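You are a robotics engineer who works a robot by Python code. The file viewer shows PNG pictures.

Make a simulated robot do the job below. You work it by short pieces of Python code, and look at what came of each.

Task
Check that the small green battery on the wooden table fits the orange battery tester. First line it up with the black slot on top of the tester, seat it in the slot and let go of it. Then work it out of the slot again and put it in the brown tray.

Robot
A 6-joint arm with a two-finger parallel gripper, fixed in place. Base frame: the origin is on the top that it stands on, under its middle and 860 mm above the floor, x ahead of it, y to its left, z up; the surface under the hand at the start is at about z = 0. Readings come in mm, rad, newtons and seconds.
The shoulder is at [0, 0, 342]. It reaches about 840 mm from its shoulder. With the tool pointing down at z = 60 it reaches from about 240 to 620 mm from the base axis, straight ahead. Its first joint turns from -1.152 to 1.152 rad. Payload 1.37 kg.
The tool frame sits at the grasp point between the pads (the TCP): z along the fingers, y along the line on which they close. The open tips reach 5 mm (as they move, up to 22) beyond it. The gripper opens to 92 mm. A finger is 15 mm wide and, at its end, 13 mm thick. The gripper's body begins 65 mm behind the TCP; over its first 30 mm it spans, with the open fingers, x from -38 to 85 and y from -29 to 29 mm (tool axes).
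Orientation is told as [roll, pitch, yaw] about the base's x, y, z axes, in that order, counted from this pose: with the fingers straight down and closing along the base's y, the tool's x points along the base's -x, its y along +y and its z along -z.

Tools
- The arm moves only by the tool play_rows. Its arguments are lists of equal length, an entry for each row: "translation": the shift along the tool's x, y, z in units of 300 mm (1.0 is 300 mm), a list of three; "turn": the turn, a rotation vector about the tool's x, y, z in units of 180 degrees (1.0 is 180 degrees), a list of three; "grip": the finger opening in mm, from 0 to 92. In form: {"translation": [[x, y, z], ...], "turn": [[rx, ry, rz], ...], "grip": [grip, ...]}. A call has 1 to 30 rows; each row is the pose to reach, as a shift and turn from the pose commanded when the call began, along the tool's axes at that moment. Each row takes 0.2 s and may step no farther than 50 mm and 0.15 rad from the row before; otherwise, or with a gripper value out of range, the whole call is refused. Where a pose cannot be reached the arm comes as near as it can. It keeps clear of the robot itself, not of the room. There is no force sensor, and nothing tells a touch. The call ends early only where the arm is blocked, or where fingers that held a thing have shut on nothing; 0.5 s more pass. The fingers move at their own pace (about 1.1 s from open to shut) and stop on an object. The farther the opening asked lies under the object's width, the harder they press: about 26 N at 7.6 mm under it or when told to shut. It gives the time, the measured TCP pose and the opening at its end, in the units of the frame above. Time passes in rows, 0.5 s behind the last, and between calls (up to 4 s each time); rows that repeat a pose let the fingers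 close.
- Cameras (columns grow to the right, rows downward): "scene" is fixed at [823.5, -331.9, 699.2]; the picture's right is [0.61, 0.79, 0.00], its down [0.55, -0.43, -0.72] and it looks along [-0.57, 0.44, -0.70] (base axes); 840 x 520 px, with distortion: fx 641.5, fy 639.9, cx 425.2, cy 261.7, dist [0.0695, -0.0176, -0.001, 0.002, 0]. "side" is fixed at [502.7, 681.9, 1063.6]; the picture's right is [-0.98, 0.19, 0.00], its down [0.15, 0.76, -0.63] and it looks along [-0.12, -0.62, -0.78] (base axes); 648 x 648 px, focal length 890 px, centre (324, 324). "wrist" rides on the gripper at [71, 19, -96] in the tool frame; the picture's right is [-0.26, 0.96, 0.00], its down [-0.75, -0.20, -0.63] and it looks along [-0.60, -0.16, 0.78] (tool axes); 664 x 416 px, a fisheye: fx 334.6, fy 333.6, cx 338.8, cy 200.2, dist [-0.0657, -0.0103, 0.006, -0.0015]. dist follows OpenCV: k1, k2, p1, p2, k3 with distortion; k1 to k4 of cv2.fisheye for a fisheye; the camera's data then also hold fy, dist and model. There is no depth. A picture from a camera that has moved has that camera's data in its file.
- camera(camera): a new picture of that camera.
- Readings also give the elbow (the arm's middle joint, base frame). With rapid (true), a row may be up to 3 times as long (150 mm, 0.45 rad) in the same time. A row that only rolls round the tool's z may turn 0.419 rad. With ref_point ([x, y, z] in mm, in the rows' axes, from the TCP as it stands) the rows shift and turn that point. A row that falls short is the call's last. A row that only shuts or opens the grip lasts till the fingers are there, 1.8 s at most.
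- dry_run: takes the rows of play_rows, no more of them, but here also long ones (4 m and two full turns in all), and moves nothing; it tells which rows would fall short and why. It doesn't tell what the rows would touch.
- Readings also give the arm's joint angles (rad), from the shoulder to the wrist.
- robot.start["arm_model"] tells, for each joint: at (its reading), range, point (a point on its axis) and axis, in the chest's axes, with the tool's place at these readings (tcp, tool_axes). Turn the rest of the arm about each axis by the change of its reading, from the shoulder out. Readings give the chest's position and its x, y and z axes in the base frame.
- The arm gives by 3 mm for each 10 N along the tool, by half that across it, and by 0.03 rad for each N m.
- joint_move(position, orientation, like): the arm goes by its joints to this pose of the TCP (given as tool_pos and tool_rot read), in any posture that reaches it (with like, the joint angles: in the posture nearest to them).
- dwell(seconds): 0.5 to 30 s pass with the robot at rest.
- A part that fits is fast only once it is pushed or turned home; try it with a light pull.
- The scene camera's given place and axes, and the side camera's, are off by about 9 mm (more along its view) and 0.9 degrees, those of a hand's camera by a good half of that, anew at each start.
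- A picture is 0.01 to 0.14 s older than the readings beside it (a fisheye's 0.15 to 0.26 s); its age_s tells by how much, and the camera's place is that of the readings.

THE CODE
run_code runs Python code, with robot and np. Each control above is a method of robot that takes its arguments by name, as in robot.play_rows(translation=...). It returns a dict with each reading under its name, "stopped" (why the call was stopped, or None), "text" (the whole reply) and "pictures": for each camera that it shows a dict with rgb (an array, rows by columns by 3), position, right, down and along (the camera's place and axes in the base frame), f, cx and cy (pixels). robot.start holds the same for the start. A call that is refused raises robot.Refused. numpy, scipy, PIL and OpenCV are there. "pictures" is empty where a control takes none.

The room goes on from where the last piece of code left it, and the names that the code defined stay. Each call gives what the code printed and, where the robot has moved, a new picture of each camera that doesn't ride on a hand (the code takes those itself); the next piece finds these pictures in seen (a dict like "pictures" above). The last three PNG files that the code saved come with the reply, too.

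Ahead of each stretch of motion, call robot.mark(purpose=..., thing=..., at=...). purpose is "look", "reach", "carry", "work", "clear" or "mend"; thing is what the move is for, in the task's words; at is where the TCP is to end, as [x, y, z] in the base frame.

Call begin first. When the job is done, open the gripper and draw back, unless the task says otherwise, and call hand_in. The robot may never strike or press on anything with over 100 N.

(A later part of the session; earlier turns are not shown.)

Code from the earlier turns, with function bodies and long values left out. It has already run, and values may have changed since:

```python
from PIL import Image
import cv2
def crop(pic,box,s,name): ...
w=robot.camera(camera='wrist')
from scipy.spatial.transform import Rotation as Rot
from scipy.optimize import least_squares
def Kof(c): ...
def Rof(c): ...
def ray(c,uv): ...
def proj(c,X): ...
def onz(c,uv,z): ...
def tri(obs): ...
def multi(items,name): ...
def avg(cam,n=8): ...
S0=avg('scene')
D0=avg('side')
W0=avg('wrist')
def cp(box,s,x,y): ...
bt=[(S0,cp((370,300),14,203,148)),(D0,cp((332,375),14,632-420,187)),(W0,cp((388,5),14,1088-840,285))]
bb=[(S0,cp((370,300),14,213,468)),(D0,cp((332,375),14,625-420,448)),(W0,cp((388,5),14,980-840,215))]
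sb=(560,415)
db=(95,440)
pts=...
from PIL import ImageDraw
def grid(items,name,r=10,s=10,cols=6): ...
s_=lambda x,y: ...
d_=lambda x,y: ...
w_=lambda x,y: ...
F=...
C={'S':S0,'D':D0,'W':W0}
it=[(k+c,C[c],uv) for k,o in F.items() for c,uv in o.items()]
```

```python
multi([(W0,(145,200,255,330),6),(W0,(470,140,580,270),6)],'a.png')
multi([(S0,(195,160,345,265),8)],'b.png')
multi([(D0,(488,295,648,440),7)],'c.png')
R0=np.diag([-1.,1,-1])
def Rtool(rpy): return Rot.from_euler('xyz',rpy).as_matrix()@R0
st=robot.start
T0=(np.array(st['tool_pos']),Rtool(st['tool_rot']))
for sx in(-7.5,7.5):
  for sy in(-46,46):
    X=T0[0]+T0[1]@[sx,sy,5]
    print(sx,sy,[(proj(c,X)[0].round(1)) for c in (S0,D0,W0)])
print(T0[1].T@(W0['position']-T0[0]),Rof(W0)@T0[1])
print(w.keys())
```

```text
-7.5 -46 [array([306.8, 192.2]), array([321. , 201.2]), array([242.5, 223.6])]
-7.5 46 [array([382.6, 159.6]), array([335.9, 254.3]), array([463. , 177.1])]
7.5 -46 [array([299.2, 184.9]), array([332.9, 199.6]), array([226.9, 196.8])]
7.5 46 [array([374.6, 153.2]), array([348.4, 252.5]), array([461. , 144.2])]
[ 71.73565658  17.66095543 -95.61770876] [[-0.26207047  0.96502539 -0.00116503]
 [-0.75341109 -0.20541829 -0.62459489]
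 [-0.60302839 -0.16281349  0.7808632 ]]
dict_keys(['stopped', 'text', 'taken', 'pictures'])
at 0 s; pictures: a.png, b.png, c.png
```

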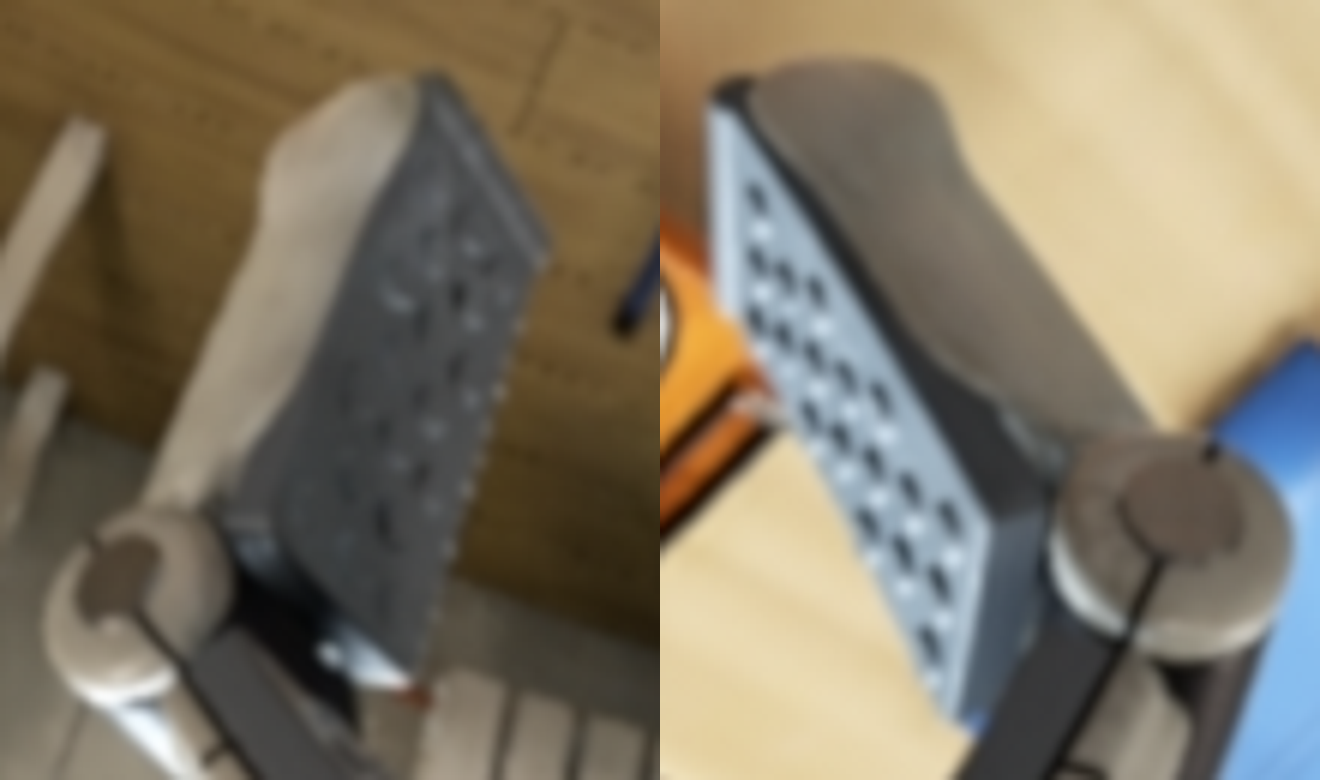

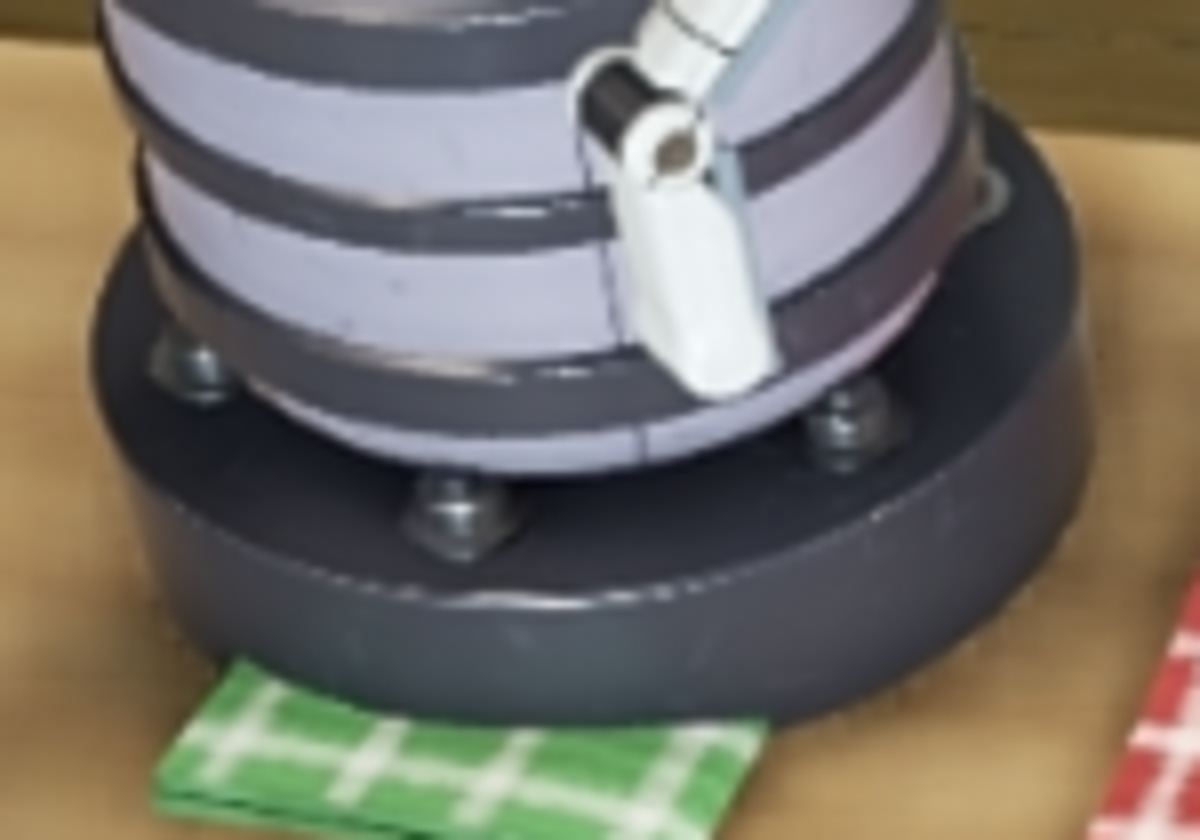

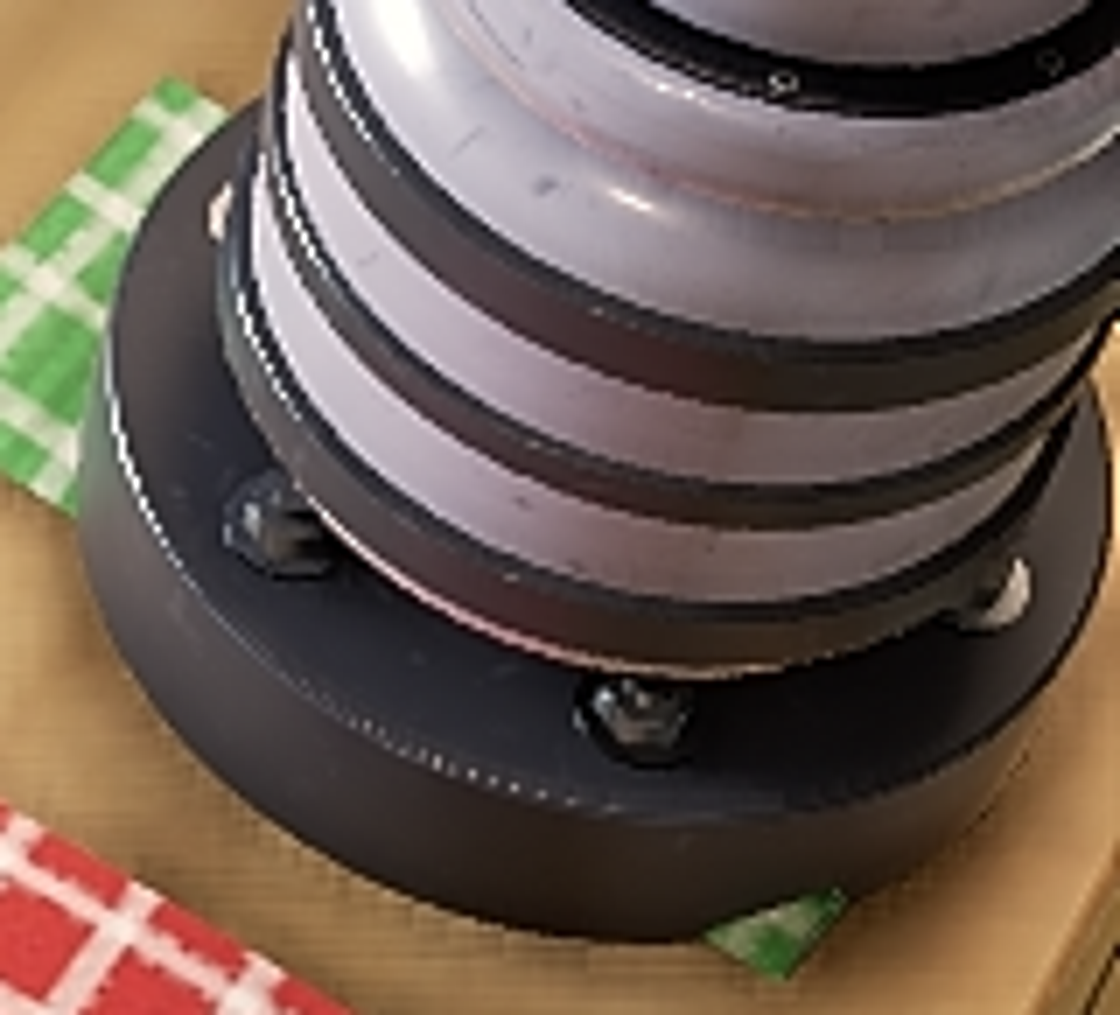

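```python
def orth(R):
    u,_,v=np.linalg.svd(R);return u@v
HE_p=np.array([71.3,18.5,-95.8]); HE_R=orth(Rof(W0)@R0)
def fproj(c,p,R,X):
    Y=(np.atleast_2d(X)-p)@R.T; x=Y[:,0]/Y[:,2];y=Y[:,1]/Y[:,2]
    if c.get('model')=='fisheye':
        r=np.hypot(Y[:,0],Y[:,1])+1e-12;t=np.arctan2(r,Y[:,2]);k=c['dist']
        td=t*(1+k[0]*t**2+k[1]*t**4+k[2]*t**6+k[3]*t**8);x=Y[:,0]/r*td;y=Y[:,1]/r*td
    elif 'dist' in c:
        k1,k2,p1,p2,k3=c['dist'];r2=x*x+y*y;g=1+k1*r2+k2*r2**2
        x,y=x*g+2*p1*x*y+p2*(r2+2*x*x),y*g+p1*(r2+2*y*y)+2*p2*x*y
    return np.c_[c['f']*x+c['cx'],c.get('fy',c['f'])*y+c['cy']]
TP={0:T0}   # tool poses
def tpose(v,i): 
    d=v['T%d'%i];return TP[i][0]+d[:3],Rot.from_rotvec(d[3:]/1000).as_matrix()@TP[i][1]
def campose(v,n):
    if n in 'SD':
        c=C[n];d=v[n];return c,c['position']+Rof(c).T@d[:3],Rot.from_rotvec(d[3:]/1000).as_matrix()@orth(Rof(c))
    p,R=tpose(v,int(n[1:] or 0));d=v['W']
    return W0,p+R@(HE_p+HE_R.T@d[:3]),Rot.from_rotvec(d[3:]/1000).as_matrix()@HE_R@R.T
def cam(v,n,rgb=None):
    c,p,R=campose(v,n);c=dict(c);c.update(position=p,right=R[0],down=R[1],along=R[2])
    if rgb is not None:c['rgb']=rgb
    return c
for k in('bolt1','bolt2'):F.pop(k,None)
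F['pb1']['W']=w_(254,57)+[-1.2,2];F['pr2']['W']=w_(191,183)+[-.4,1.3];F['pw1']['D']=d_(468,372)+[.3,-.7]
F['py2']['W']=w_(181,66)+[0,-.3];F['pw2']['W']=w_(268,196)+[-.5,-.5];F['rcl4']['S']=s_(1103,166)+[-.5,1];F['rcl4']['D']=np.array([548.,531.5])
F['btop']=dict(zip('SDW',[u for c,u in bt]));F['bbot']=dict(zip('SDW',[u for c,u in bb]))
for k,(a,b) in pts.items():F[k]={'S':cp(sb,12,*a),'D':cp(db,14,*b)}
F['button']={'S':cp((480,390),7,350,585),'D':cp((80,395),7,407,230),'W':w_(953,482)}
F['dial']={'S':cp((480,390),7,350,333),'D':cp((80,395),7,597,355),'W':w_(998,431)}
SIG={'wcl1':1.5,'rcl4':1.2,'rcl3':1,'rcl2':1,'rcl1':1,'gcl1':1,'gcl2':1,'bbot':.8,'pw2':1.2}
wl=lambda x,y:cp((145,200),6,x,y);wr=lambda x,y:cp((470,140),6,x-660,y);sg=lambda x,y:cp((255,85),6,x,y);dg=lambda x,y:cp((295,140),6,x-840,y)
# tool-fixed obs: (cam, pose idx, param, signs, uv, sigma)
TO=[('W',0,'tip',(1,-1),wl(432,72),1.5),('W',0,'tip',(-1,-1),wl(555,250),1.5),('W',0,'tip',(1,1),wr(708,92),1.5),('W',0,'tip',(-1,1),wr(716,298),1.5),
('W',0,'hin',(1,-1),wl(118,577),1),('W',0,'hin',(1,1),wr(1185,502),1),
('S',0,'hin',(-1,-1),sg(146,565),.4),('S',0,'hin',(-1,1),sg(713,332),.4),('S',0,'tip',(1,1),sg(630,495),.8),('S',0,'tip',(-1,1),sg(680,535),.8),('S',0,'tip',(-1,-1),sg(224,728),1),
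('D',0,'tip',(-1,-1),dg(995,347),1),('D',0,'hin',(0,1),dg(1130,555),1)]
s8=lambda x,y:cp((195,160),8,x,y);d7=lambda x,y:cp((488,295),7,x,y)
RING=[('S',1,s8(*p)) for p in[(120,255),(90,340),(110,420),(210,525),(340,585),(530,602),(720,578),(880,515),(1030,390),(1078,260),(1050,160)]]+\
[('S',0,s8(*p)) for p in[(185,640),(850,703),(950,655),(1040,570)]]+\
[('D',1,d7(*p)) for p in[(220,125),(140,220),(106,350),(150,520),(300,685),(440,768),(600,808),(800,810),(960,755),(1070,640),(1112,500)]]+\
[('D',0,d7(*p)) for p in[(105,600),(200,745),(350,865),(520,930),(660,942),(930,860)]]
V={'S':np.zeros(6),'D':np.zeros(6),'W':np.zeros(6),'T0':np.zeros(6),'tip':np.array([7.5,46,5]),'hin':np.array([9.,55,-25]),'ring':np.array([100.,45]),'h':np.array([10.])}
for k,o in F.items():V['X'+k]=tri([(C[c],uv) for c,uv in o.items()])[0]
EXTRA=[]
def resid(v,verbose=False):
    r=[];cc={}
    def cpz(n):
        if n not in cc:cc[n]=campose(v,n)
        return cc[n]
    def add(l,x):
        x=np.atleast_1d(x).ravel();r.append(x)
        if verbose and np.abs(x).max()>1.5:print(l,x.round(1))
    for n in'SD':add(n,v[n]/[6,6,10,10,10,10])
    add('W',v['W']/[3.5,3.5,6,6,6,6])
    for i in TP:add('T%d'%i,v['T%d'%i]/[.4,.4,.4,1.5,1.5,1.5])
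    add('tip',(v['tip']-[7.5,46,5])/[.4,.3,.5])
    for k,o in F.items():
        X=v['X'+k]
        for n,uv in o.items():add(k+n,(fproj(*cpz(n),X)[0]-uv)/SIG.get(k,.6))
        if k[0]=='p' and k[1]!='l':add(k+'z',(X[2]-v['h'])/.7)
        if k[1:3]=='cl' and k[0]!='w':add(k+'z',(X[2]-4)/2)
    add('bb',v['Xbbot'][2]/.5);add('bv',(v['Xbbot']-v['Xbtop'])[:2]/.2)
    for n,i,k,sg_,uv,s in TO:
        p,R=tpose(v,i);add(n+k+str(sg_),(fproj(*cpz(n),p+R@(v[k]*[*sg_,1]))[0]-uv)/s)
    for n,top,uv in RING:
        c,p,R=cpz(n);key=(n,tuple(uv))
        if key not in RC:RC[key]=orth(Rof(c))@ray(c,uv)
        d=R.T@RC[key];X=p+d*(v['ring'][1]*top-p[2])/d[2];add('ring'+n,(np.hypot(*X[:2])-v['ring'][0])/1.2)
    for f in EXTRA:f(v,add,cpz)
    return np.concatenate(r)
RC={}
def solve():
    global V,COV,IDX
    ks=list(V);ix=np.cumsum([0]+[len(V[k]) for k in ks]);IDX={k:slice(ix[i],ix[i+1]) for i,k in enumerate(ks)}
    un=lambda x:{k:x[s] for k,s in IDX.items()}
    s=least_squares(lambda x:resid(un(x)),np.concatenate([V[k] for k in ks]),loss='soft_l1',f_scale=2,max_nfev=40)
    V=un(s.x);COV=np.linalg.pinv(s.jac.T@s.jac);print('cost',s.cost,len(s.fun),len(s.x));resid(V,True)
def show(*ks):
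    for k in ks or V:print(k,V[k].round(2),'+-',np.sqrt(np.diag(COV)[IDX[k]]).round(1))
np.set_printoptions(suppress=True,precision=3,linewidth=150)
solve();show()
```

```text
cost 32.97263951859105 212 105
W [-0.5 -1.4  1.9 -0.8  0.5 -0.2]
py2W [-2.   1.7]
Wtip(1, -1) [ 2.1 -0.1]
S [  7.79  -7.08 -13.71  -7.57 -13.82  -1.07] +- [1.5 1.8 2.7 2.1 1.6 2.7]
D [-1.32 -2.01  5.47  5.94 -3.72  2.76] +- [3.4 3.2 3.2 2.7 2.9 2.3]
W [-1.59 -5.04 11.44 -5.    2.95 -1.19] +- [0.5 0.5 0.9 3.4 3.3 2.1]
T0 [-0.1  -0.04 -0.02 -0.34  0.16  0.24] +- [0.4 0.4 0.4 1.4 1.5 1.4]
tip [ 7.55 46.27  4.93] +- [0.3 0.3 0.5]
hin [  9.05  55.75 -33.94] +- [0.7 0.4 0.8]
ring [100.89  43.88] +- [0.4 0.7]
h [8.3] +- [1.2]
Xpy1 [  31.01 -309.55    8.46] +- [1.3 1.1 1.3]
Xpr1 [  62.39 -392.74    8.23] +- [1.4 1.2 1.3]
Xpw1 [ 126.38 -325.84    8.37] +- [1.3 1.1 1.3]
Xpg1 [ 172.83 -253.43    8.09] +- [1.1 1.  1.3]
Xpb1 [ 195.67 -346.38    8.54] +- [1.2 1.1 1.3]
Xpy2 [ 159.16 -412.26    7.7 ] +- [1.4 1.3 1.3]
Xpr2 [ 242.94 -443.23    8.88] +- [1.6 1.4 1.4]
Xpw2 [ 286.13 -379.83    8.14] +- [1.8 1.6 1.4]
Xgcl1 [  43.54 -128.04    4.76] +- [1.7 1.4 1.5]
Xgcl2 [128.54 -59.03   4.02] +- [1.5 1.3 1.5]
Xrcl1 [178.67   0.23   4.9 ] +- [1.4 1.4 1.5]
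Xrcl2 [259.72  73.95   4.67] +- [1.4 1.4 1.5]
Xrcl3 [ 39.04 167.76   5.71] +- [1.5 1.3 1.7]
Xrcl4 [118.02 238.75   4.25] +- [1.7 1.6 1.6]
Xwcl1 [341.91 121.03   6.51] +- [1.5 1.6 2.5]
Xbtop [332.19  -0.25  47.04] +- [0.8 0.8 1.2]
Xbbot [332.19  -0.28  -0.13] +- [0.8 0.8 0.5]
XplusA [612.84  75.32  32.37] +- [1.4 1.5 1.6]
XplusB [627.71  90.69  32.43] +- [1.5 1.5 1.6]
XminA [657.61  30.6   32.01] +- [1.5 1.5 1.6]
XminB [672.48  45.35  32.65] +- [1.6 1.6 1.6]
Xcross [612.37  90.34  22.33] +- [1.4 1.5 1.6]
Xbutton [621.61  -4.    26.53] +- [1.5 1.4 1.4]
Xdial [587.9   30.22  24.14] +- [1.4 1.4 1.4]
at 0 s; pictures: none, as the robot has not moved
```

```python
import inspect
TIPS=np.array([.4,.3,.5])
def resid(v,verbose=False):
    r=[];cc={}
    def cpz(n):
        if n not in cc:cc[n]=campose(v,n)
        return cc[n]
    def add(l,x):
        x=np.atleast_1d(x).ravel();r.append(x)
        if verbose and np.abs(x).max()>1.8:print(l,x.round(1))
    for n in'SD':add(n,v[n]/[6,6,10,10,10,10])
    add('W',v['W']/[3.5,3.5,6,6,6,6])
    for i in TP:add('T%d'%i,v['T%d'%i]/[.4,.4,.4,1.5,1.5,1.5])
    add('tip',(v['tip']-[7.5,46,5])/TIPS)
    for k,o in F.items():
        X=v['X'+k]
        for n,uv in o.items():add(k+n,(fproj(*cpz(n),X)[0]-uv)/SIG.get(k+n,SIG.get(k,.6)))
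        if k[0]=='p' and k[1]!='l':add(k+'z',(X[2]-v['h'])/.7)
        if k[1:3]=='cl' and k[0]!='w':add(k+'z',(X[2]-4)/2)
    add('bb',v['Xbbot'][2]/.5);add('bv',(v['Xbbot']-v['Xbtop'])[:2]/.2)
    for n,i,k,sg_,uv,s in TO:
        p,R=tpose(v,i);add(n+k+str(sg_),(fproj(*cpz(n),p+R@(v[k]*[*sg_,1]))[0]-uv)/s)
    for n,top,uv in RING:
        c,p,R=cpz(n);key=(n,tuple(uv))
        if key not in RC:RC[key]=orth(Rof(c))@ray(c,uv)
        d=R.T@RC[key];X=p+d*(v['ring'][1]*top-p[2])/d[2];add('ring'+n,(np.hypot(*X[:2])-v['ring'][0])/1.2)
    for f in EXTRA:f(v,add,cpz)
    return np.concatenate(r)
TIPS=np.array([1,1,10.]);solve();show('S','D','W','tip','hin','ring','h','Xbtop','XplusA','XplusB','XminA','XminB','Xcross')
# arm model
AM=st['arm_model'];q0=np.array(AM['at']);RNG=np.array(AM['range'])
def fk(q,pts=False):
    R=np.eye(3);t=np.zeros(3);out=[]
    for i in range(7):
        a=np.array(AM['axis'][i]);p=np.array(AM['point'][i]);out.append(R@p+t+[0,0,342])
        if i==2:continue
        Ri=Rot.from_rotvec(a/np.linalg.norm(a)*(q[i]-q0[i])).as_matrix()
        t=t+R@(p-Ri@p);R=R@Ri
    if pts:return np.array(out)
    return R@AM['tcp']+t+[0,0,342],R@orth(np.array(AM['tool_axes']).T)
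J=[0,1,3,4,5,6]
def ik(p,R,q=None):
    q=np.array(q0 if q is None else q,float)
    def f(x):
        qq=q.copy();qq[J]=x;a,b=fk(qq);return np.r_[a-p,200*Rot.from_matrix(b@R.T).as_rotvec()]
    s=least_squares(f,np.clip(q[J],RNG[J,0]+1e-4,RNG[J,1]-1e-4),bounds=(RNG[J,0],RNG[J,1]));qq=q.copy();qq[J]=s.x;return qq,np.linalg.norm(s.fun)
def Rmk(z,x):
    z=np.array(z,float);z/=np.linalg.norm(z);x=np.array(x,float);x=x-z*(x@z);x/=np.linalg.norm(x);return np.c_[x,np.cross(z,x),z]
d=np.array([.707,-.707,0]);up=np.array([0,0,1.])
for b in(-10,0,10,15,20,30,45,60):
  for sx in(1,-1):
    a=np.radians(b);z=np.sin(a)*d-np.cos(a)*up;R=Rmk(z,sx*d)
    print(b,sx,ik(np.array([642,61,30])-z*15,R))
```

```text
cost 31.969624325879717 212 105
py2W [-1.9  1.8]
Wtip(1, -1) [ 1.9 -0.1]
S [  8.06  -7.96 -15.81  -6.68 -13.98  -0.8 ] +- [1.6 2.8 3.7 2.9 1.8 2.8]
D [-0.68 -2.3   2.85  5.91 -2.79  2.18] +- [3.5 3.2 4.3 2.7 3.1 2.4]
W [-1.65 -4.87 10.25 -2.93  2.72 -1.39] +- [0.5 1.  1.5 3.6 3.2 2.1]
tip [ 7.64 46.7   4.31] +- [0.3 0.4 1.6]
hin [  9.41  55.88 -34.97] +- [0.8 0.4 1.6]
ring [101.05  44.01] +- [0.4 0.7]
h [8.49] +- [1.3]
Xbtop [332.63  -0.21  47.31] +- [0.9 0.8 1.4]
XplusA [613.88  75.48  32.94] +- [1.8 1.5 1.9]
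XplusB [628.79  90.88  33.01] +- [1.9 1.5 1.9]
XminA [658.75  30.68  32.63] +- [1.9 1.5 2. ]
XminB [673.64  45.46  33.28] +- [2.  1.6 2. ]
Xcross [613.42  90.53  22.88] +- [1.8 1.5 1.9]
-10 1 (array([-0.053,  1.646,  0.   ,  0.193,  0.132,  1.337, -2.33 ]), np.float64(24.47130468582806))
-10 -1 (array([-0.053,  1.646,  0.   ,  0.193,  0.132,  1.337,  0.811]), np.float64(24.41835753236637))
0 1 (array([-0.095,  1.646,  0.   ,  0.193,  0.   ,  1.278, -2.261]), np.float64(7.319399433424472))
0 -1 (array([-0.095,  1.646,  0.   ,  0.193,  0.   ,  1.278,  0.88 ]), np.float64(7.264126194796926))
10 1 (array([-0.14 ,  1.487,  0.   ,  0.575, -0.168,  0.981, -2.13 ]), np.float64(2.1997810371482567e-12))
10 -1 (array([-0.14 ,  1.486,  0.   ,  0.576, -0.168,  0.98 ,  1.012]), np.float64(5.288365087565683e-13))
15 1 (array([-0.163,  1.436,  0.   ,  0.712, -0.281,  0.858, -2.023]), np.float64(1.3176495637790466e-13))
15 -1 (array([-0.163,  1.436,  0.   ,  0.713, -0.282,  0.858,  1.119]), np.float64(2.9695392259746866e-13))
20 1 (array([-0.187,  1.405,  0.   ,  0.811, -0.418,  0.769, -1.889]), np.float64(2.8973820061630447e-12))
20 -1 (array([-0.186,  1.404,  0.   ,  0.812, -0.419,  0.768,  1.252]), np.float64(3.890125903908879e-13))
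30 1 (array([-0.233,  1.377,  0.   ,  0.947, -0.755,  0.67 , -1.554]), np.float64(1.5200382733241786e-13))
30 -1 (array([-0.233,  1.376,  0.   ,  0.948, -0.755,  0.67 ,  1.588]), np.float64(3.1169724816245874e-12))
45 1 (array([-0.299,  1.397,  0.   ,  1.048, -1.261,  0.716, -1.044]), np.float64(2.7008963961109423e-13))
45 -1 (array([-0.299,  1.397,  0.   ,  1.048,  1.881, -0.716, -1.044]), np.float64(1.8217733489290906e-13))
60 1 (array([-0.352,  1.474,  0.   ,  1.05 , -1.579,  0.904, -0.732]), np.float64(1.2920350027134921e-13))
60 -1 (array([-0.352,  1.474,  0.   ,  1.05 ,  1.562, -0.904, -0.733]), np.float64(1.2673264662478887e-12))
at 0 s; pictures: none, as the robot has not moved
```

```python
TIPS=np.array([.5,.5,1.]);solve()
cS,cD,cW=cam(V,'S'),cam(V,'D'),cam(V,'W')
pl=(V['XplusA']+V['XplusB'])/2;mi=(V['XminA']+V['XminB'])/2
O=(pl+mi)/2;O[2]=V['Xcross'][2];d=mi-pl;d[2]=0;d/=np.linalg.norm(d);e=np.cross(up,d);print(O,d,np.degrees(np.arctan2(d[1],d[0])))
def rect(c,z=0,ur=(-50,50),wr=(-25,25),s=10,O_=None):
    O_=O if O_ is None else O_
    us=np.arange(ur[0],ur[1],1/s);ws=np.arange(wr[1],wr[0],-1/s);U,Wg=np.meshgrid(us,ws)
    X=O_+U.reshape(-1,1)*d+Wg.reshape(-1,1)*e+[0,0,z]
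    uv=fproj(c,c['position'],Rof(c),X).astype(np.float32).reshape(*U.shape,2)
    return cv2.remap(c['rgb'],uv[...,0],uv[...,1],cv2.INTER_CUBIC),us,ws
ims=[rect(c) for c in(cS,cD,cW)]
Image.fromarray(np.vstack([i[0] for i in ims])).save('a.png')
for c in(cS,cD,cW):
    v=c['position']-O;print('shift per mm height u,w',-v@d/v[2],-v@e/v[2])
try:
    import matplotlib;matplotlib.use('Agg');import matplotlib.pyplot as plt;print('mpl')
except Exception as ex:print(ex)
def plot(series,name,W=1300,H=330):
    o=Image.new('RGB',(W,H*len(series)),'white');dr=ImageDraw.Draw(o)
    for j,(x,Y) in enumerate(series):
        x0,x1=min(x),max(x);fx=lambda t:(t-x0)/(x1-x0)*(W-20)+10
        for t in range(int(np.ceil(x0)),int(x1)+1):
            dr.line([fx(t),j*H,fx(t),j*H+H-20],fill=(225,)*3 if t%5 else(150,)*3)
            if t%5==0:dr.text((fx(t)-5,j*H+H-18),str(t),fill='black')
        for ch,col in enumerate(('red','green','blue')):dr.line([(fx(a),j*H+H-22-b/255*(H-30)) for a,b in zip(x,Y[:,ch])],fill=col,width=2)
    o.save(name)
plot([(ws,im[:,(us>-15)&(us<15)].mean(1)) for im,us,ws in ims],'b.png')
```

```text
cost 32.52372886805658 212 105
W [-0.5 -1.4  1.8 -0.7  0.5 -0.2]
py2W [-2.   1.8]
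Wtip(1, -1) [ 2.  -0.1]
[643.08   60.533  22.492] [ 0.705 -0.709  0.   ] -45.16127714153634
shift per mm height u,w -0.5920038031204432 0.20259217249052056
shift per mm height u,w 0.5160927896093896 -0.32291812148358906
shift per mm height u,w 0.4922445353818017 0.9330448727971785
No module named 'matplotlib'
at 0 s; pictures: a.png, b.png
```

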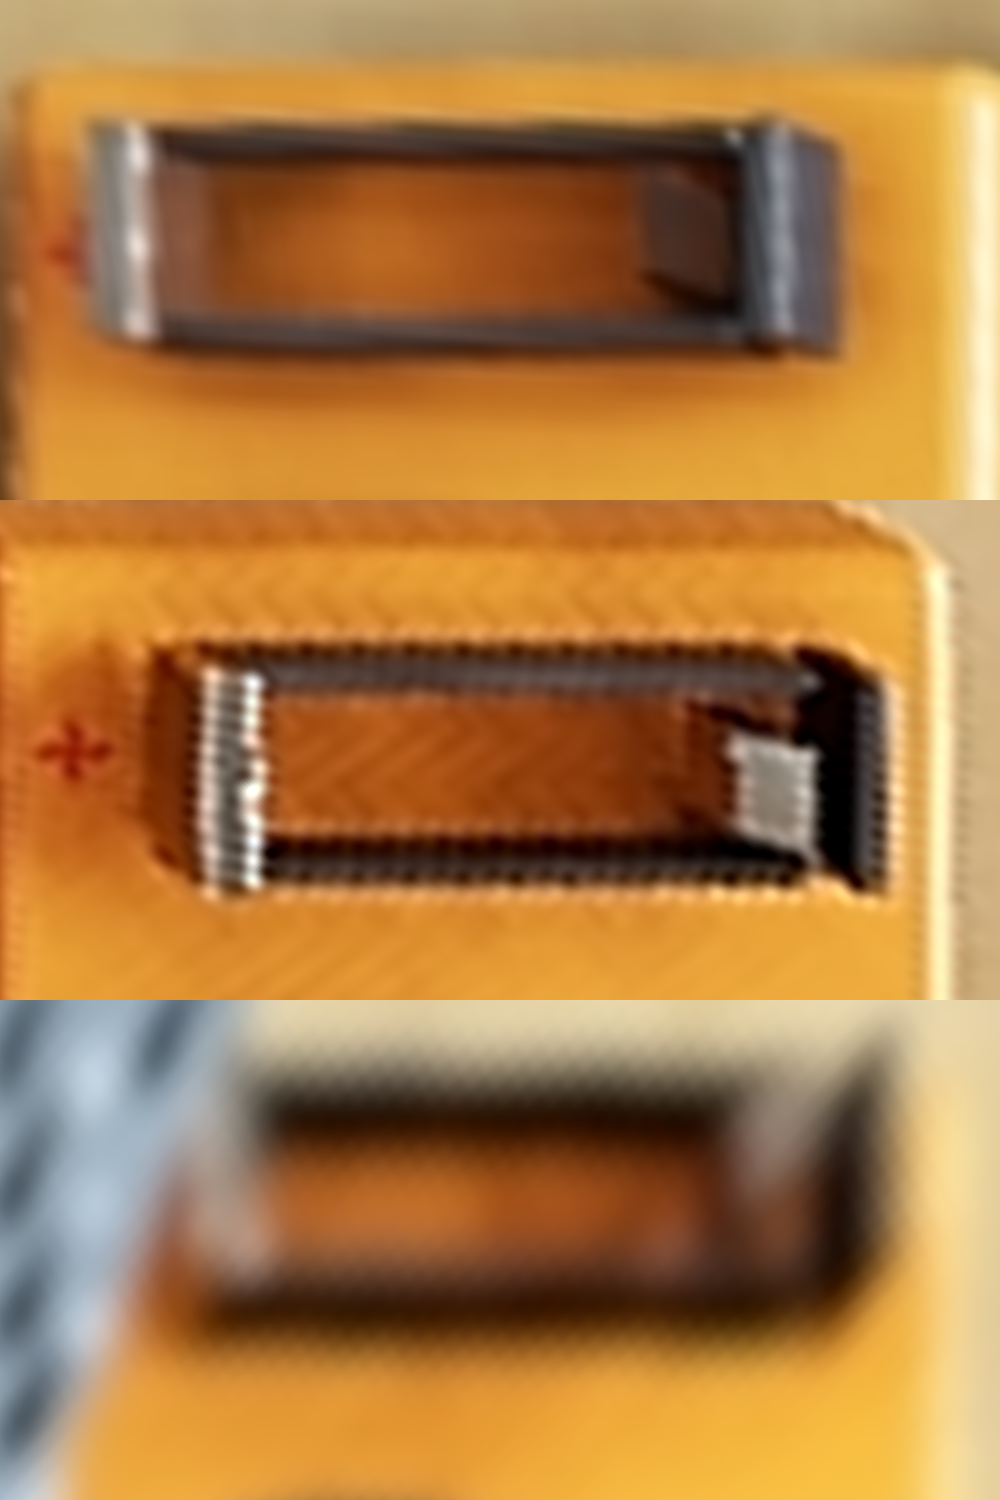

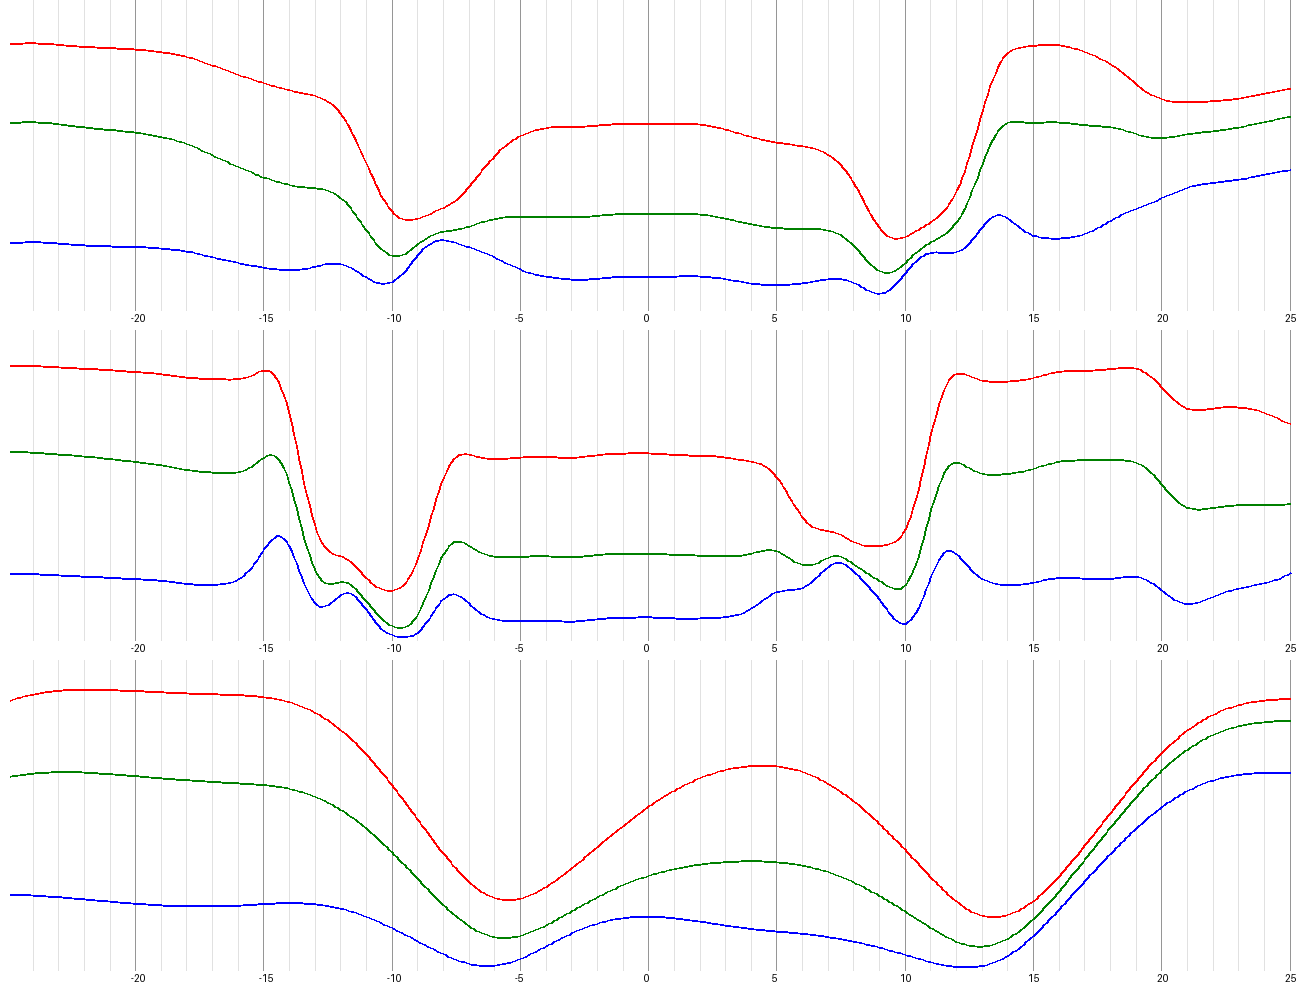

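```python
out=[]
for c in(cS,cD,cW):
    im=rect(c,ur=(10,42),wr=(-16,24),s=14)[0].astype(float)/255
    out.append((np.clip(im*1.5,0,1)**.7*255).astype(np.uint8))
Image.fromarray(np.hstack(out)).save('a.png')
# tray rim
for nm,a,b in[('c1',(421,352),(284,402)),('c2',(215,329),(398,272)),('c3',(148,466),(296,221)),('c4',(400,492),(181,340))]:print(nm,tri([(cS,np.array(a)),(cD,np.array(b))]))
B=V['Xbbot'].copy()
a=np.radians(15);qs,_=ik(O+[0,0,40]-d*10,Rmk(np.sin(a)*d-np.cos(a)*up,-d))
for al in(65,70,75):
  for az in range(-180,-30,20):
    h=np.array([np.cos(np.radians(az)),np.sin(np.radians(az)),0]);a=np.radians(al);z=np.sin(a)*h-np.cos(a)*up
    q,er=ik(B+[0,0,28]-z*17,Rmk(z,up),[0,1,0,1.6,-.5,1.5,.5]);print(al,az,q,round(er,1),np.abs(q-q0).sum().round(2),np.abs(q-qs).sum().round(2))
```

```text
c1 (array([418.755,   0.173,  39.124]), [array([1.5, 0.9]), array([ 1.3, -1.1])])
c2 (array([ 211.055, -197.662,   40.422]), [array([-1.7, -1.2]), array([-1.1,  1.4])])
c3 (array([ 345.548, -342.741,   32.975]), [array([-2.9, -1.9]), array([-1.5,  1.8])])
c4 (array([ 550.744, -136.488,   33.358]), [array([-1.1, -0.8]), array([-0.8,  0.6])])
65 -180 [ 0.001  1.469  0.     1.163 -0.     1.644 -0.   ] 0.0 3.36 2.85
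65 -160 [-0.127  1.455  0.     1.208 -0.201  1.602 -0.102] 0.0 3.49 2.62
65 -140 [-0.251  1.42   0.     1.331 -0.404  1.491 -0.166] 0.0 3.48 2.73
65 -120 [-0.369  1.376  0.     1.508 -0.624  1.34  -0.165] 0.0 3.45 3.06
65 -100 [-0.475  1.339  0.     1.714 -0.891  1.189 -0.076] 0.0 3.52 3.44
65 -80 [-0.561  1.323  0.     1.932 -1.236  1.094  0.119] 0.0 3.82 3.81
65 -60 [-0.61   1.346  0.     2.144 -1.649  1.133  0.385] 0.0 4.52 4.23
65 -40 [-0.583  1.421  0.     2.33  -2.053  1.371  0.594] 0.0 5.61 4.83
70 -180 [ 0.001  1.532  0.     1.069 -0.     1.763 -0.   ] 0.0 3.64 2.94
70 -160 [-0.129  1.516  0.     1.119 -0.208  1.718 -0.107] 0.0 3.76 2.7
70 -140 [-0.257  1.476  0.     1.253 -0.413  1.599 -0.172] 0.0 3.73 2.84
70 -120 [-0.378  1.428  0.     1.441 -0.628  1.44  -0.169] 0.0 3.68 3.15
70 -100 [-0.489  1.387  0.     1.658 -0.883  1.282 -0.079] 0.0 3.72 3.45
70 -80 [-0.579  1.371  0.     1.883 -1.206  1.179  0.112] 0.0 3.98 3.79
70 -60 [-0.634  1.395  0.     2.1   -1.594  1.206  0.377] 0.0 4.56 4.22
70 -40 [-0.614  1.472  0.     2.29  -1.981  1.432  0.603] 0.0 5.65 4.85
75 -180 [ 0.001  1.597  0.     0.97  -0.     1.884 -0.   ] 0.0 3.92 3.03
75 -160 [-0.132  1.578  0.     1.026 -0.217  1.834 -0.114] 0.0 4.04 2.78
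75 -140 [-0.262  1.533  0.     1.173 -0.425  1.705 -0.181] 0.0 3.99 2.95
75 -120 [-0.386  1.481  0.     1.374 -0.636  1.538 -0.175] 0.0 3.91 3.26
75 -100 [-0.499  1.438  0.     1.6   -0.878  1.375 -0.083] 0.0 3.92 3.54
75 -80 [-0.594  1.42   0.     1.832 -1.181  1.266  0.106] 0.0 4.15 3.85
75 -60 [-0.653  1.444  0.     2.053 -1.543  1.281  0.368] 0.0 4.65 4.27
75 -40 [-0.638  1.523  0.     2.244 -1.912  1.492  0.608] 0.0 5.67 4.87
at 0 s; pictures: a.png
```

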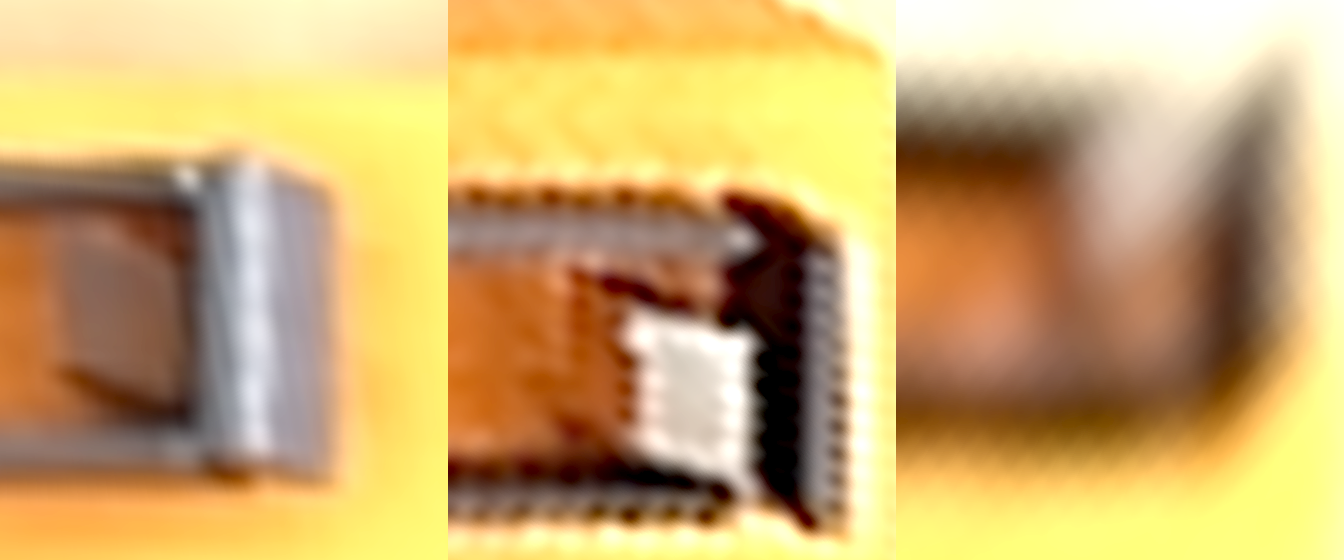

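```python
CMD=[np.array([341.2,-69.1,306.1]),R0.copy(),92.]
LOG=[]
def mkrows(poses):
    p0,Rc,_=CMD
    return dict(translation=[(Rc.T@(p-p0)/300).tolist() for p,R,g in poses],turn=[(Rot.from_matrix(Rc.T@R).as_rotvec()/np.pi).tolist() for p,R,g in poses],grip=[float(g) for p,R,g in poses])
def play(poses,**kw):
    r=robot.play_rows(**mkrows(poses),**kw);CMD[:]=[np.array(poses[-1][0]),poses[-1][1].copy(),poses[-1][2]]
    LOG.append((r,list(CMD)))
    print(r['text']);print('cmd',CMD[0],'err',np.array(r['tool_pos'])-CMD[0],1000*Rot.from_matrix(Rtool(r['tool_rot'])@CMD[1].T).as_rotvec());return r
def ease(t):return t*t*(3-2*t)
def path(p1,R1,g1,n,ctrl=(),start=None,rspan=(0,1),gspan=(0,1)):
    p0,Ra,g0=start or CMD;rv=Rot.from_matrix(Ra.T@R1).as_rotvec();out=[]
    for i in range(1,n+1):
        t=i/n;s=ease(t);ps=[np.array(x,float) for x in(p0,*ctrl,p1)]
        while len(ps)>1:ps=[a*(1-s)+b*s for a,b in zip(ps,ps[1:])]
        f=lambda sp:np.clip((t-sp[0])/(sp[1]-sp[0]),0,1)
        out.append((ps[0],Ra@Rot.from_rotvec(rv*ease(f(rspan))).as_matrix(),g0+(g1-g0)*f(gspan)))
    return out
def check(poses,q=None):
    q=q if q is not None else (np.array(LOG[-1][0]['joint angles']) if LOG else q0);pr=CMD
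    for p,R,g in poses:
        q,er=ik(p,R,q);low=min((p+R@[x,y,z])[2] for x,y,z in[(x,y,z) for x in(-38,85) for y in(-29,29) for z in(-65,-95)]+[(x,y,22) for x in(-7.5,7.5) for y in(-g/2-13,g/2+13)])
        print(p.round(1),round(g,1),'step %.1f %.3f'%(np.linalg.norm(p-pr[0]),Rot.from_matrix(R@pr[1].T).magnitude()),q[J].round(2),'er %.1f low %.1f'%(er,low));pr=(p,R,g)
az=np.radians(-126);hh=np.array([np.cos(az),np.sin(az),0]);al=np.radians(75)
zg=np.sin(al)*hh-np.cos(al)*up;Rg=Rmk(zg,up)
pg=np.array([B[0],B[1],26.5])+hh*1.2-zg*22
pre=pg-zg*28
ps=path(pre,Rg,36,20,ctrl=[pre-zg*50+[0,0,60]],rspan=(0,.92),gspan=(.1,.7))
check(ps);print(robot.dry_run(**mkrows(ps))['text'])
```

```text
[341.9 -67.  303.3] 92.0 step 3.6 0.013 [ 0.19  0.29  2.08 -0.01  0.79 -0.19] er 0.0 low 280.9
[343.8 -61.1 295.3] 92.0 step 10.1 0.038 [ 0.16  0.32  2.07 -0.04  0.79 -0.16] er 0.0 low 271.9
[346.7 -52.  283. ] 87.3 step 15.6 0.060 [ 0.12  0.36  2.05 -0.08  0.81 -0.12] er 0.0 low 258.1
[350.2 -40.7 267.1] 82.7 step 19.8 0.079 [ 0.07  0.42  2.03 -0.12  0.83 -0.07] er 0.0 low 240.7
[354.1 -28.  248.5] 78.0 step 22.9 0.095 [ 0.01  0.5   1.99 -0.17  0.87 -0.03] er 0.0 low 220.6
[358.1 -14.7 228. ] 73.3 step 24.7 0.107 [-0.05  0.59  1.93 -0.21  0.92 -0.  ] er 0.0 low 199.0
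[361.8  -1.5 206.5] 68.7 step 25.5 0.117 [-0.1   0.69  1.87 -0.24  0.99  0.02] er 0.0 low 176.9
[365.1  10.8 184.7] 64.0 step 25.3 0.124 [-0.16  0.79  1.79 -0.28  1.07  0.02] er 0.0 low 155.2
[367.7  21.6 163.2] 59.3 step 24.2 0.127 [-0.2   0.89  1.71 -0.3   1.15  0.01] er 0.0 low 134.4
[369.5  30.6 142.6] 54.7 step 22.6 0.128 [-0.24  0.99  1.62 -0.33  1.25 -0.01] er 0.0 low 115.2
[370.5  37.6 123.3] 50.0 step 20.5 0.125 [-0.28  1.09  1.53 -0.36  1.34 -0.03] er 0.0 low 97.8
[370.7  42.4 105.8] 45.3 step 18.2 0.120 [-0.31  1.19  1.45 -0.39  1.42 -0.07] er 0.0 low 82.5
[370.   45.2  90.1] 40.7 step 15.9 0.111 [-0.33  1.27  1.37 -0.42  1.5  -0.11] er 0.0 low 69.3
[368.8  46.1  76.6] 36.0 step 13.6 0.100 [-0.35  1.34  1.31 -0.45  1.57 -0.14] er 0.0 low 58.1
[367.1  45.5  65.2] 36.0 step 11.5 0.085 [-0.37  1.4   1.26 -0.48  1.62 -0.18] er 0.0 low 48.6
[365.1  44.   55.9] 36.0 step 9.6 0.068 [-0.38  1.45  1.22 -0.51  1.66 -0.2 ] er 0.0 low 39.4
[363.2  41.9  48.7] 36.0 step 7.7 0.047 [-0.38  1.49  1.2  -0.53  1.68 -0.22] er 0.0 low 30.0
[361.6  39.9  43.6] 36.0 step 5.8 0.024 [-0.39  1.51  1.19 -0.54  1.69 -0.23] er 0.0 low 23.8
[360.4  38.4  40.5] 36.0 step 3.6 0.002 [-0.38  1.51  1.19 -0.54  1.69 -0.23] er 0.0 low 20.6
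[360.   37.8  39.4] 36.0 step 1.3 0.000 [-0.38  1.52  1.19 -0.54  1.68 -0.23] er 0.0 low 19.6
every row is in reach
at 0 s; pictures: scene, side
```

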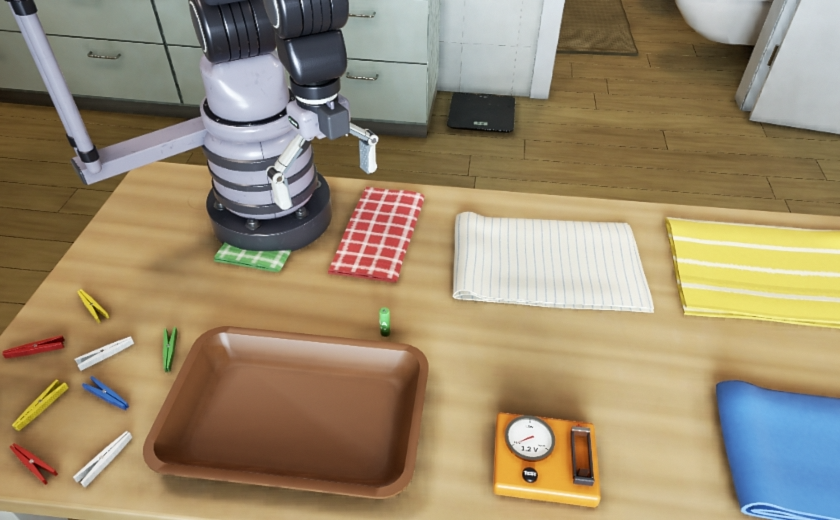

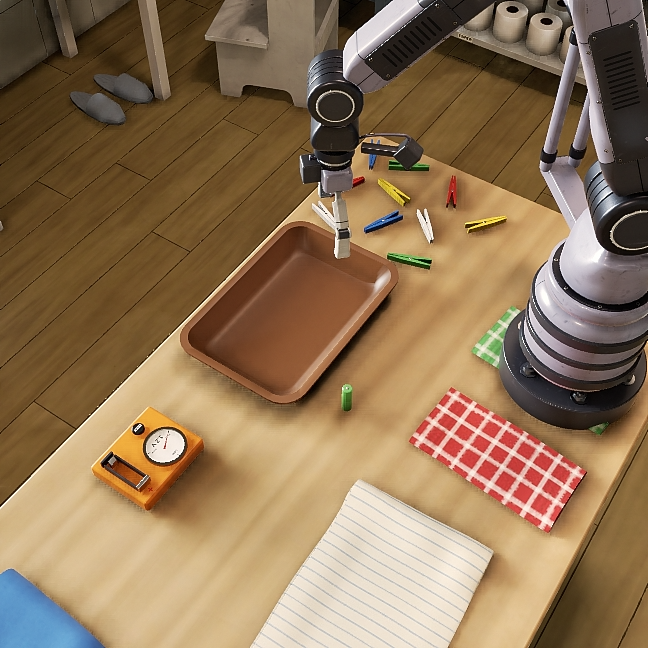

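```python
robot.mark(purpose='reach',thing='small green battery',at=pg.round(1).tolist())
r=play(ps)
IM={0:dict(S=S0,D=D0,W=W0)}
def snap(i):
    IM[i]=dict(S=avg('scene',5),D=avg('side',5),W=avg('wrist',5));w=IM[i]['W']
    print('wrist in cmd tool',CMD[1].T@(w['position']-CMD[0]),1000*Rot.from_matrix(orth(Rof(w)).T@HE_R@CMD[1].T).as_rotvec())
    TP[i]=(CMD[0].copy(),CMD[1].copy());V['T%d'%i]=np.zeros(6)
snap(1);crop(IM[1]['W'],(0,0,664,416),2,'a.png')
```

```text
time_s: 4.3
tool_pos: [360.3, 37.4, 39.0]
tool_rot: [-0.007, 1.308, 0.937]
gripper_width: 35.4
joint angles: [-0.384, 1.513, 0.0, 1.194, -0.543, 1.681, -0.225]
elbow: [333.1, 134.5, 333.4]
joints allow a turn about the tool's z of: [3.142, -2.793]
chest position: [0.1, -0.2, 342.6]
chest axes: [[1.0, 0.0, 0.0], [0.0, 1.0, 0.0], [0.0, 0.0, 1.0]]
cmd [360.036  37.834  39.441] err [ 0.264 -0.434 -0.441] [-0.266 -2.054  1.283]
wrist in cmd tool [ 71.951  19.193 -94.12 ] [ 0.123 -0.196  2.079]
at 4 s; pictures: scene, side, a.png
```

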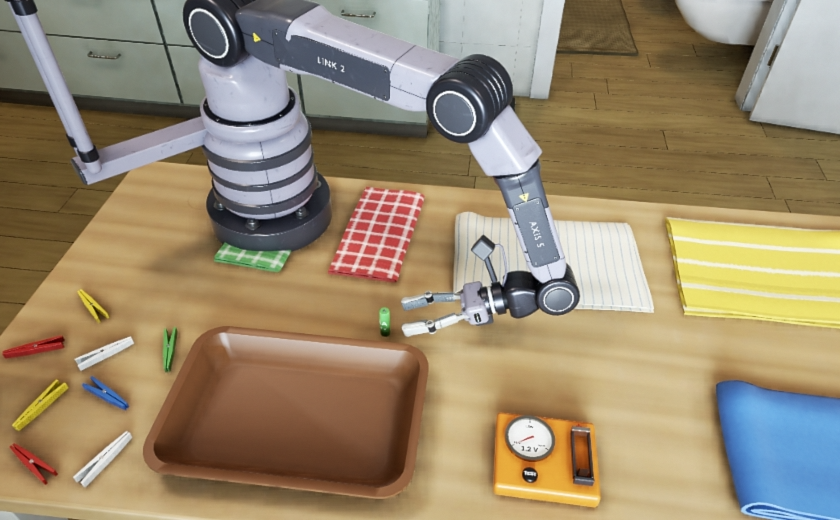

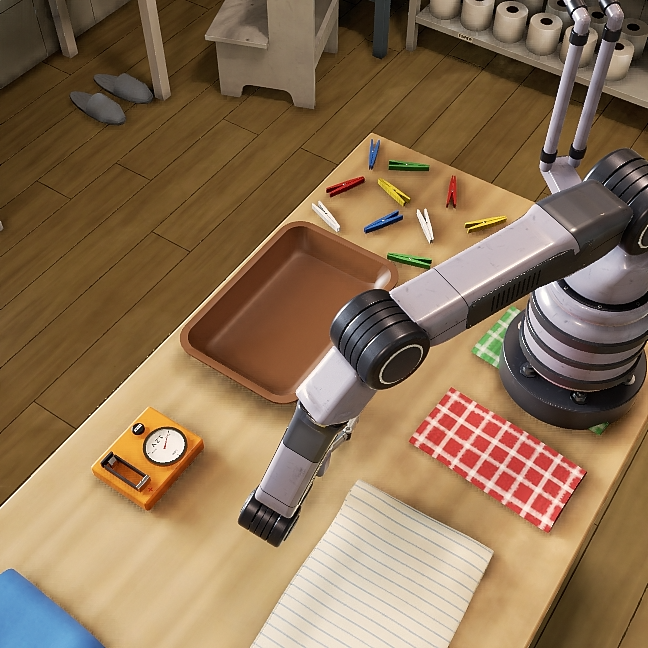

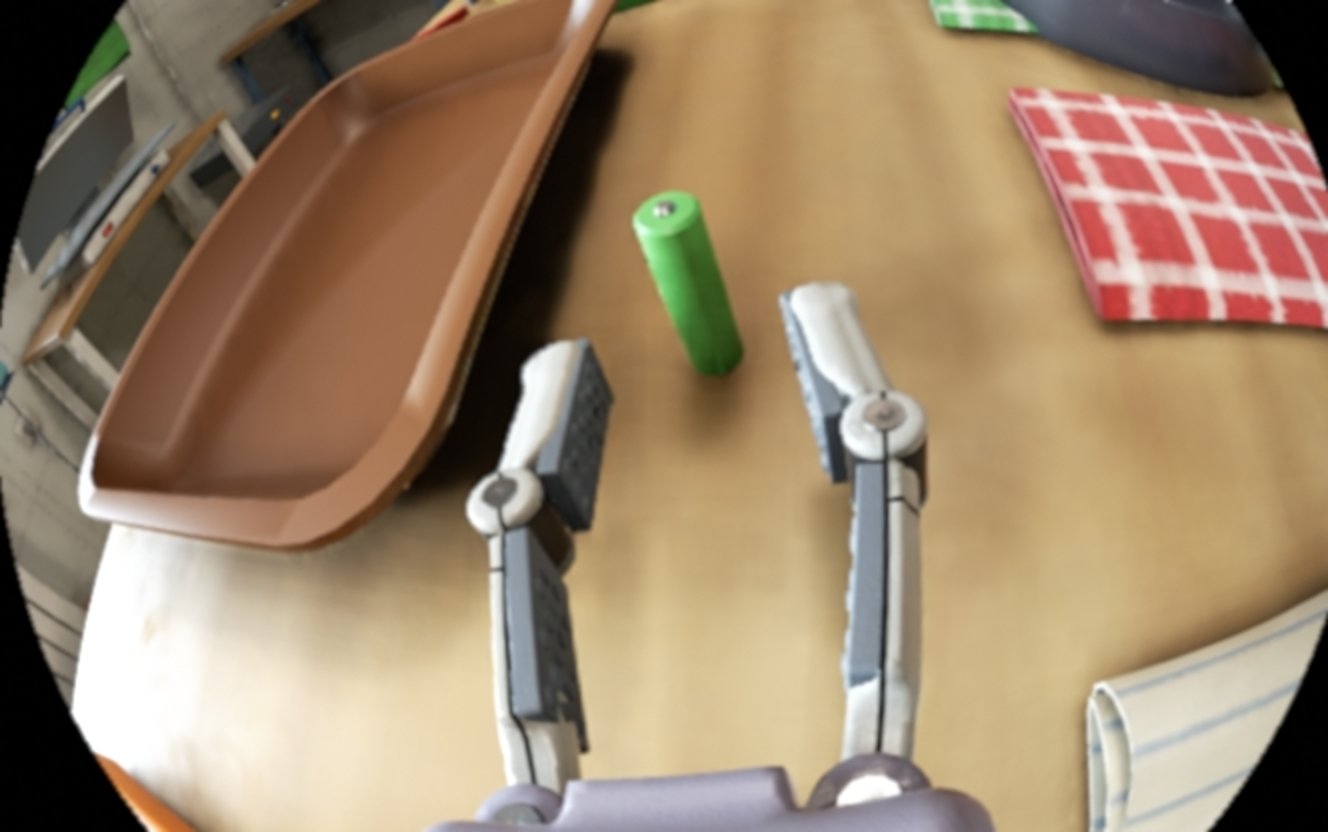

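```python
I=IM[1]
crop(I['W'],(225,85,475,275),5.5,'a.png')
crop(I['S'],(370,275,500,350),10,'b.png')
crop(I['W'],(450,0,664,180),5,'c.png')
```

```text
at 4 s; pictures: a.png, b.png, c.png
```

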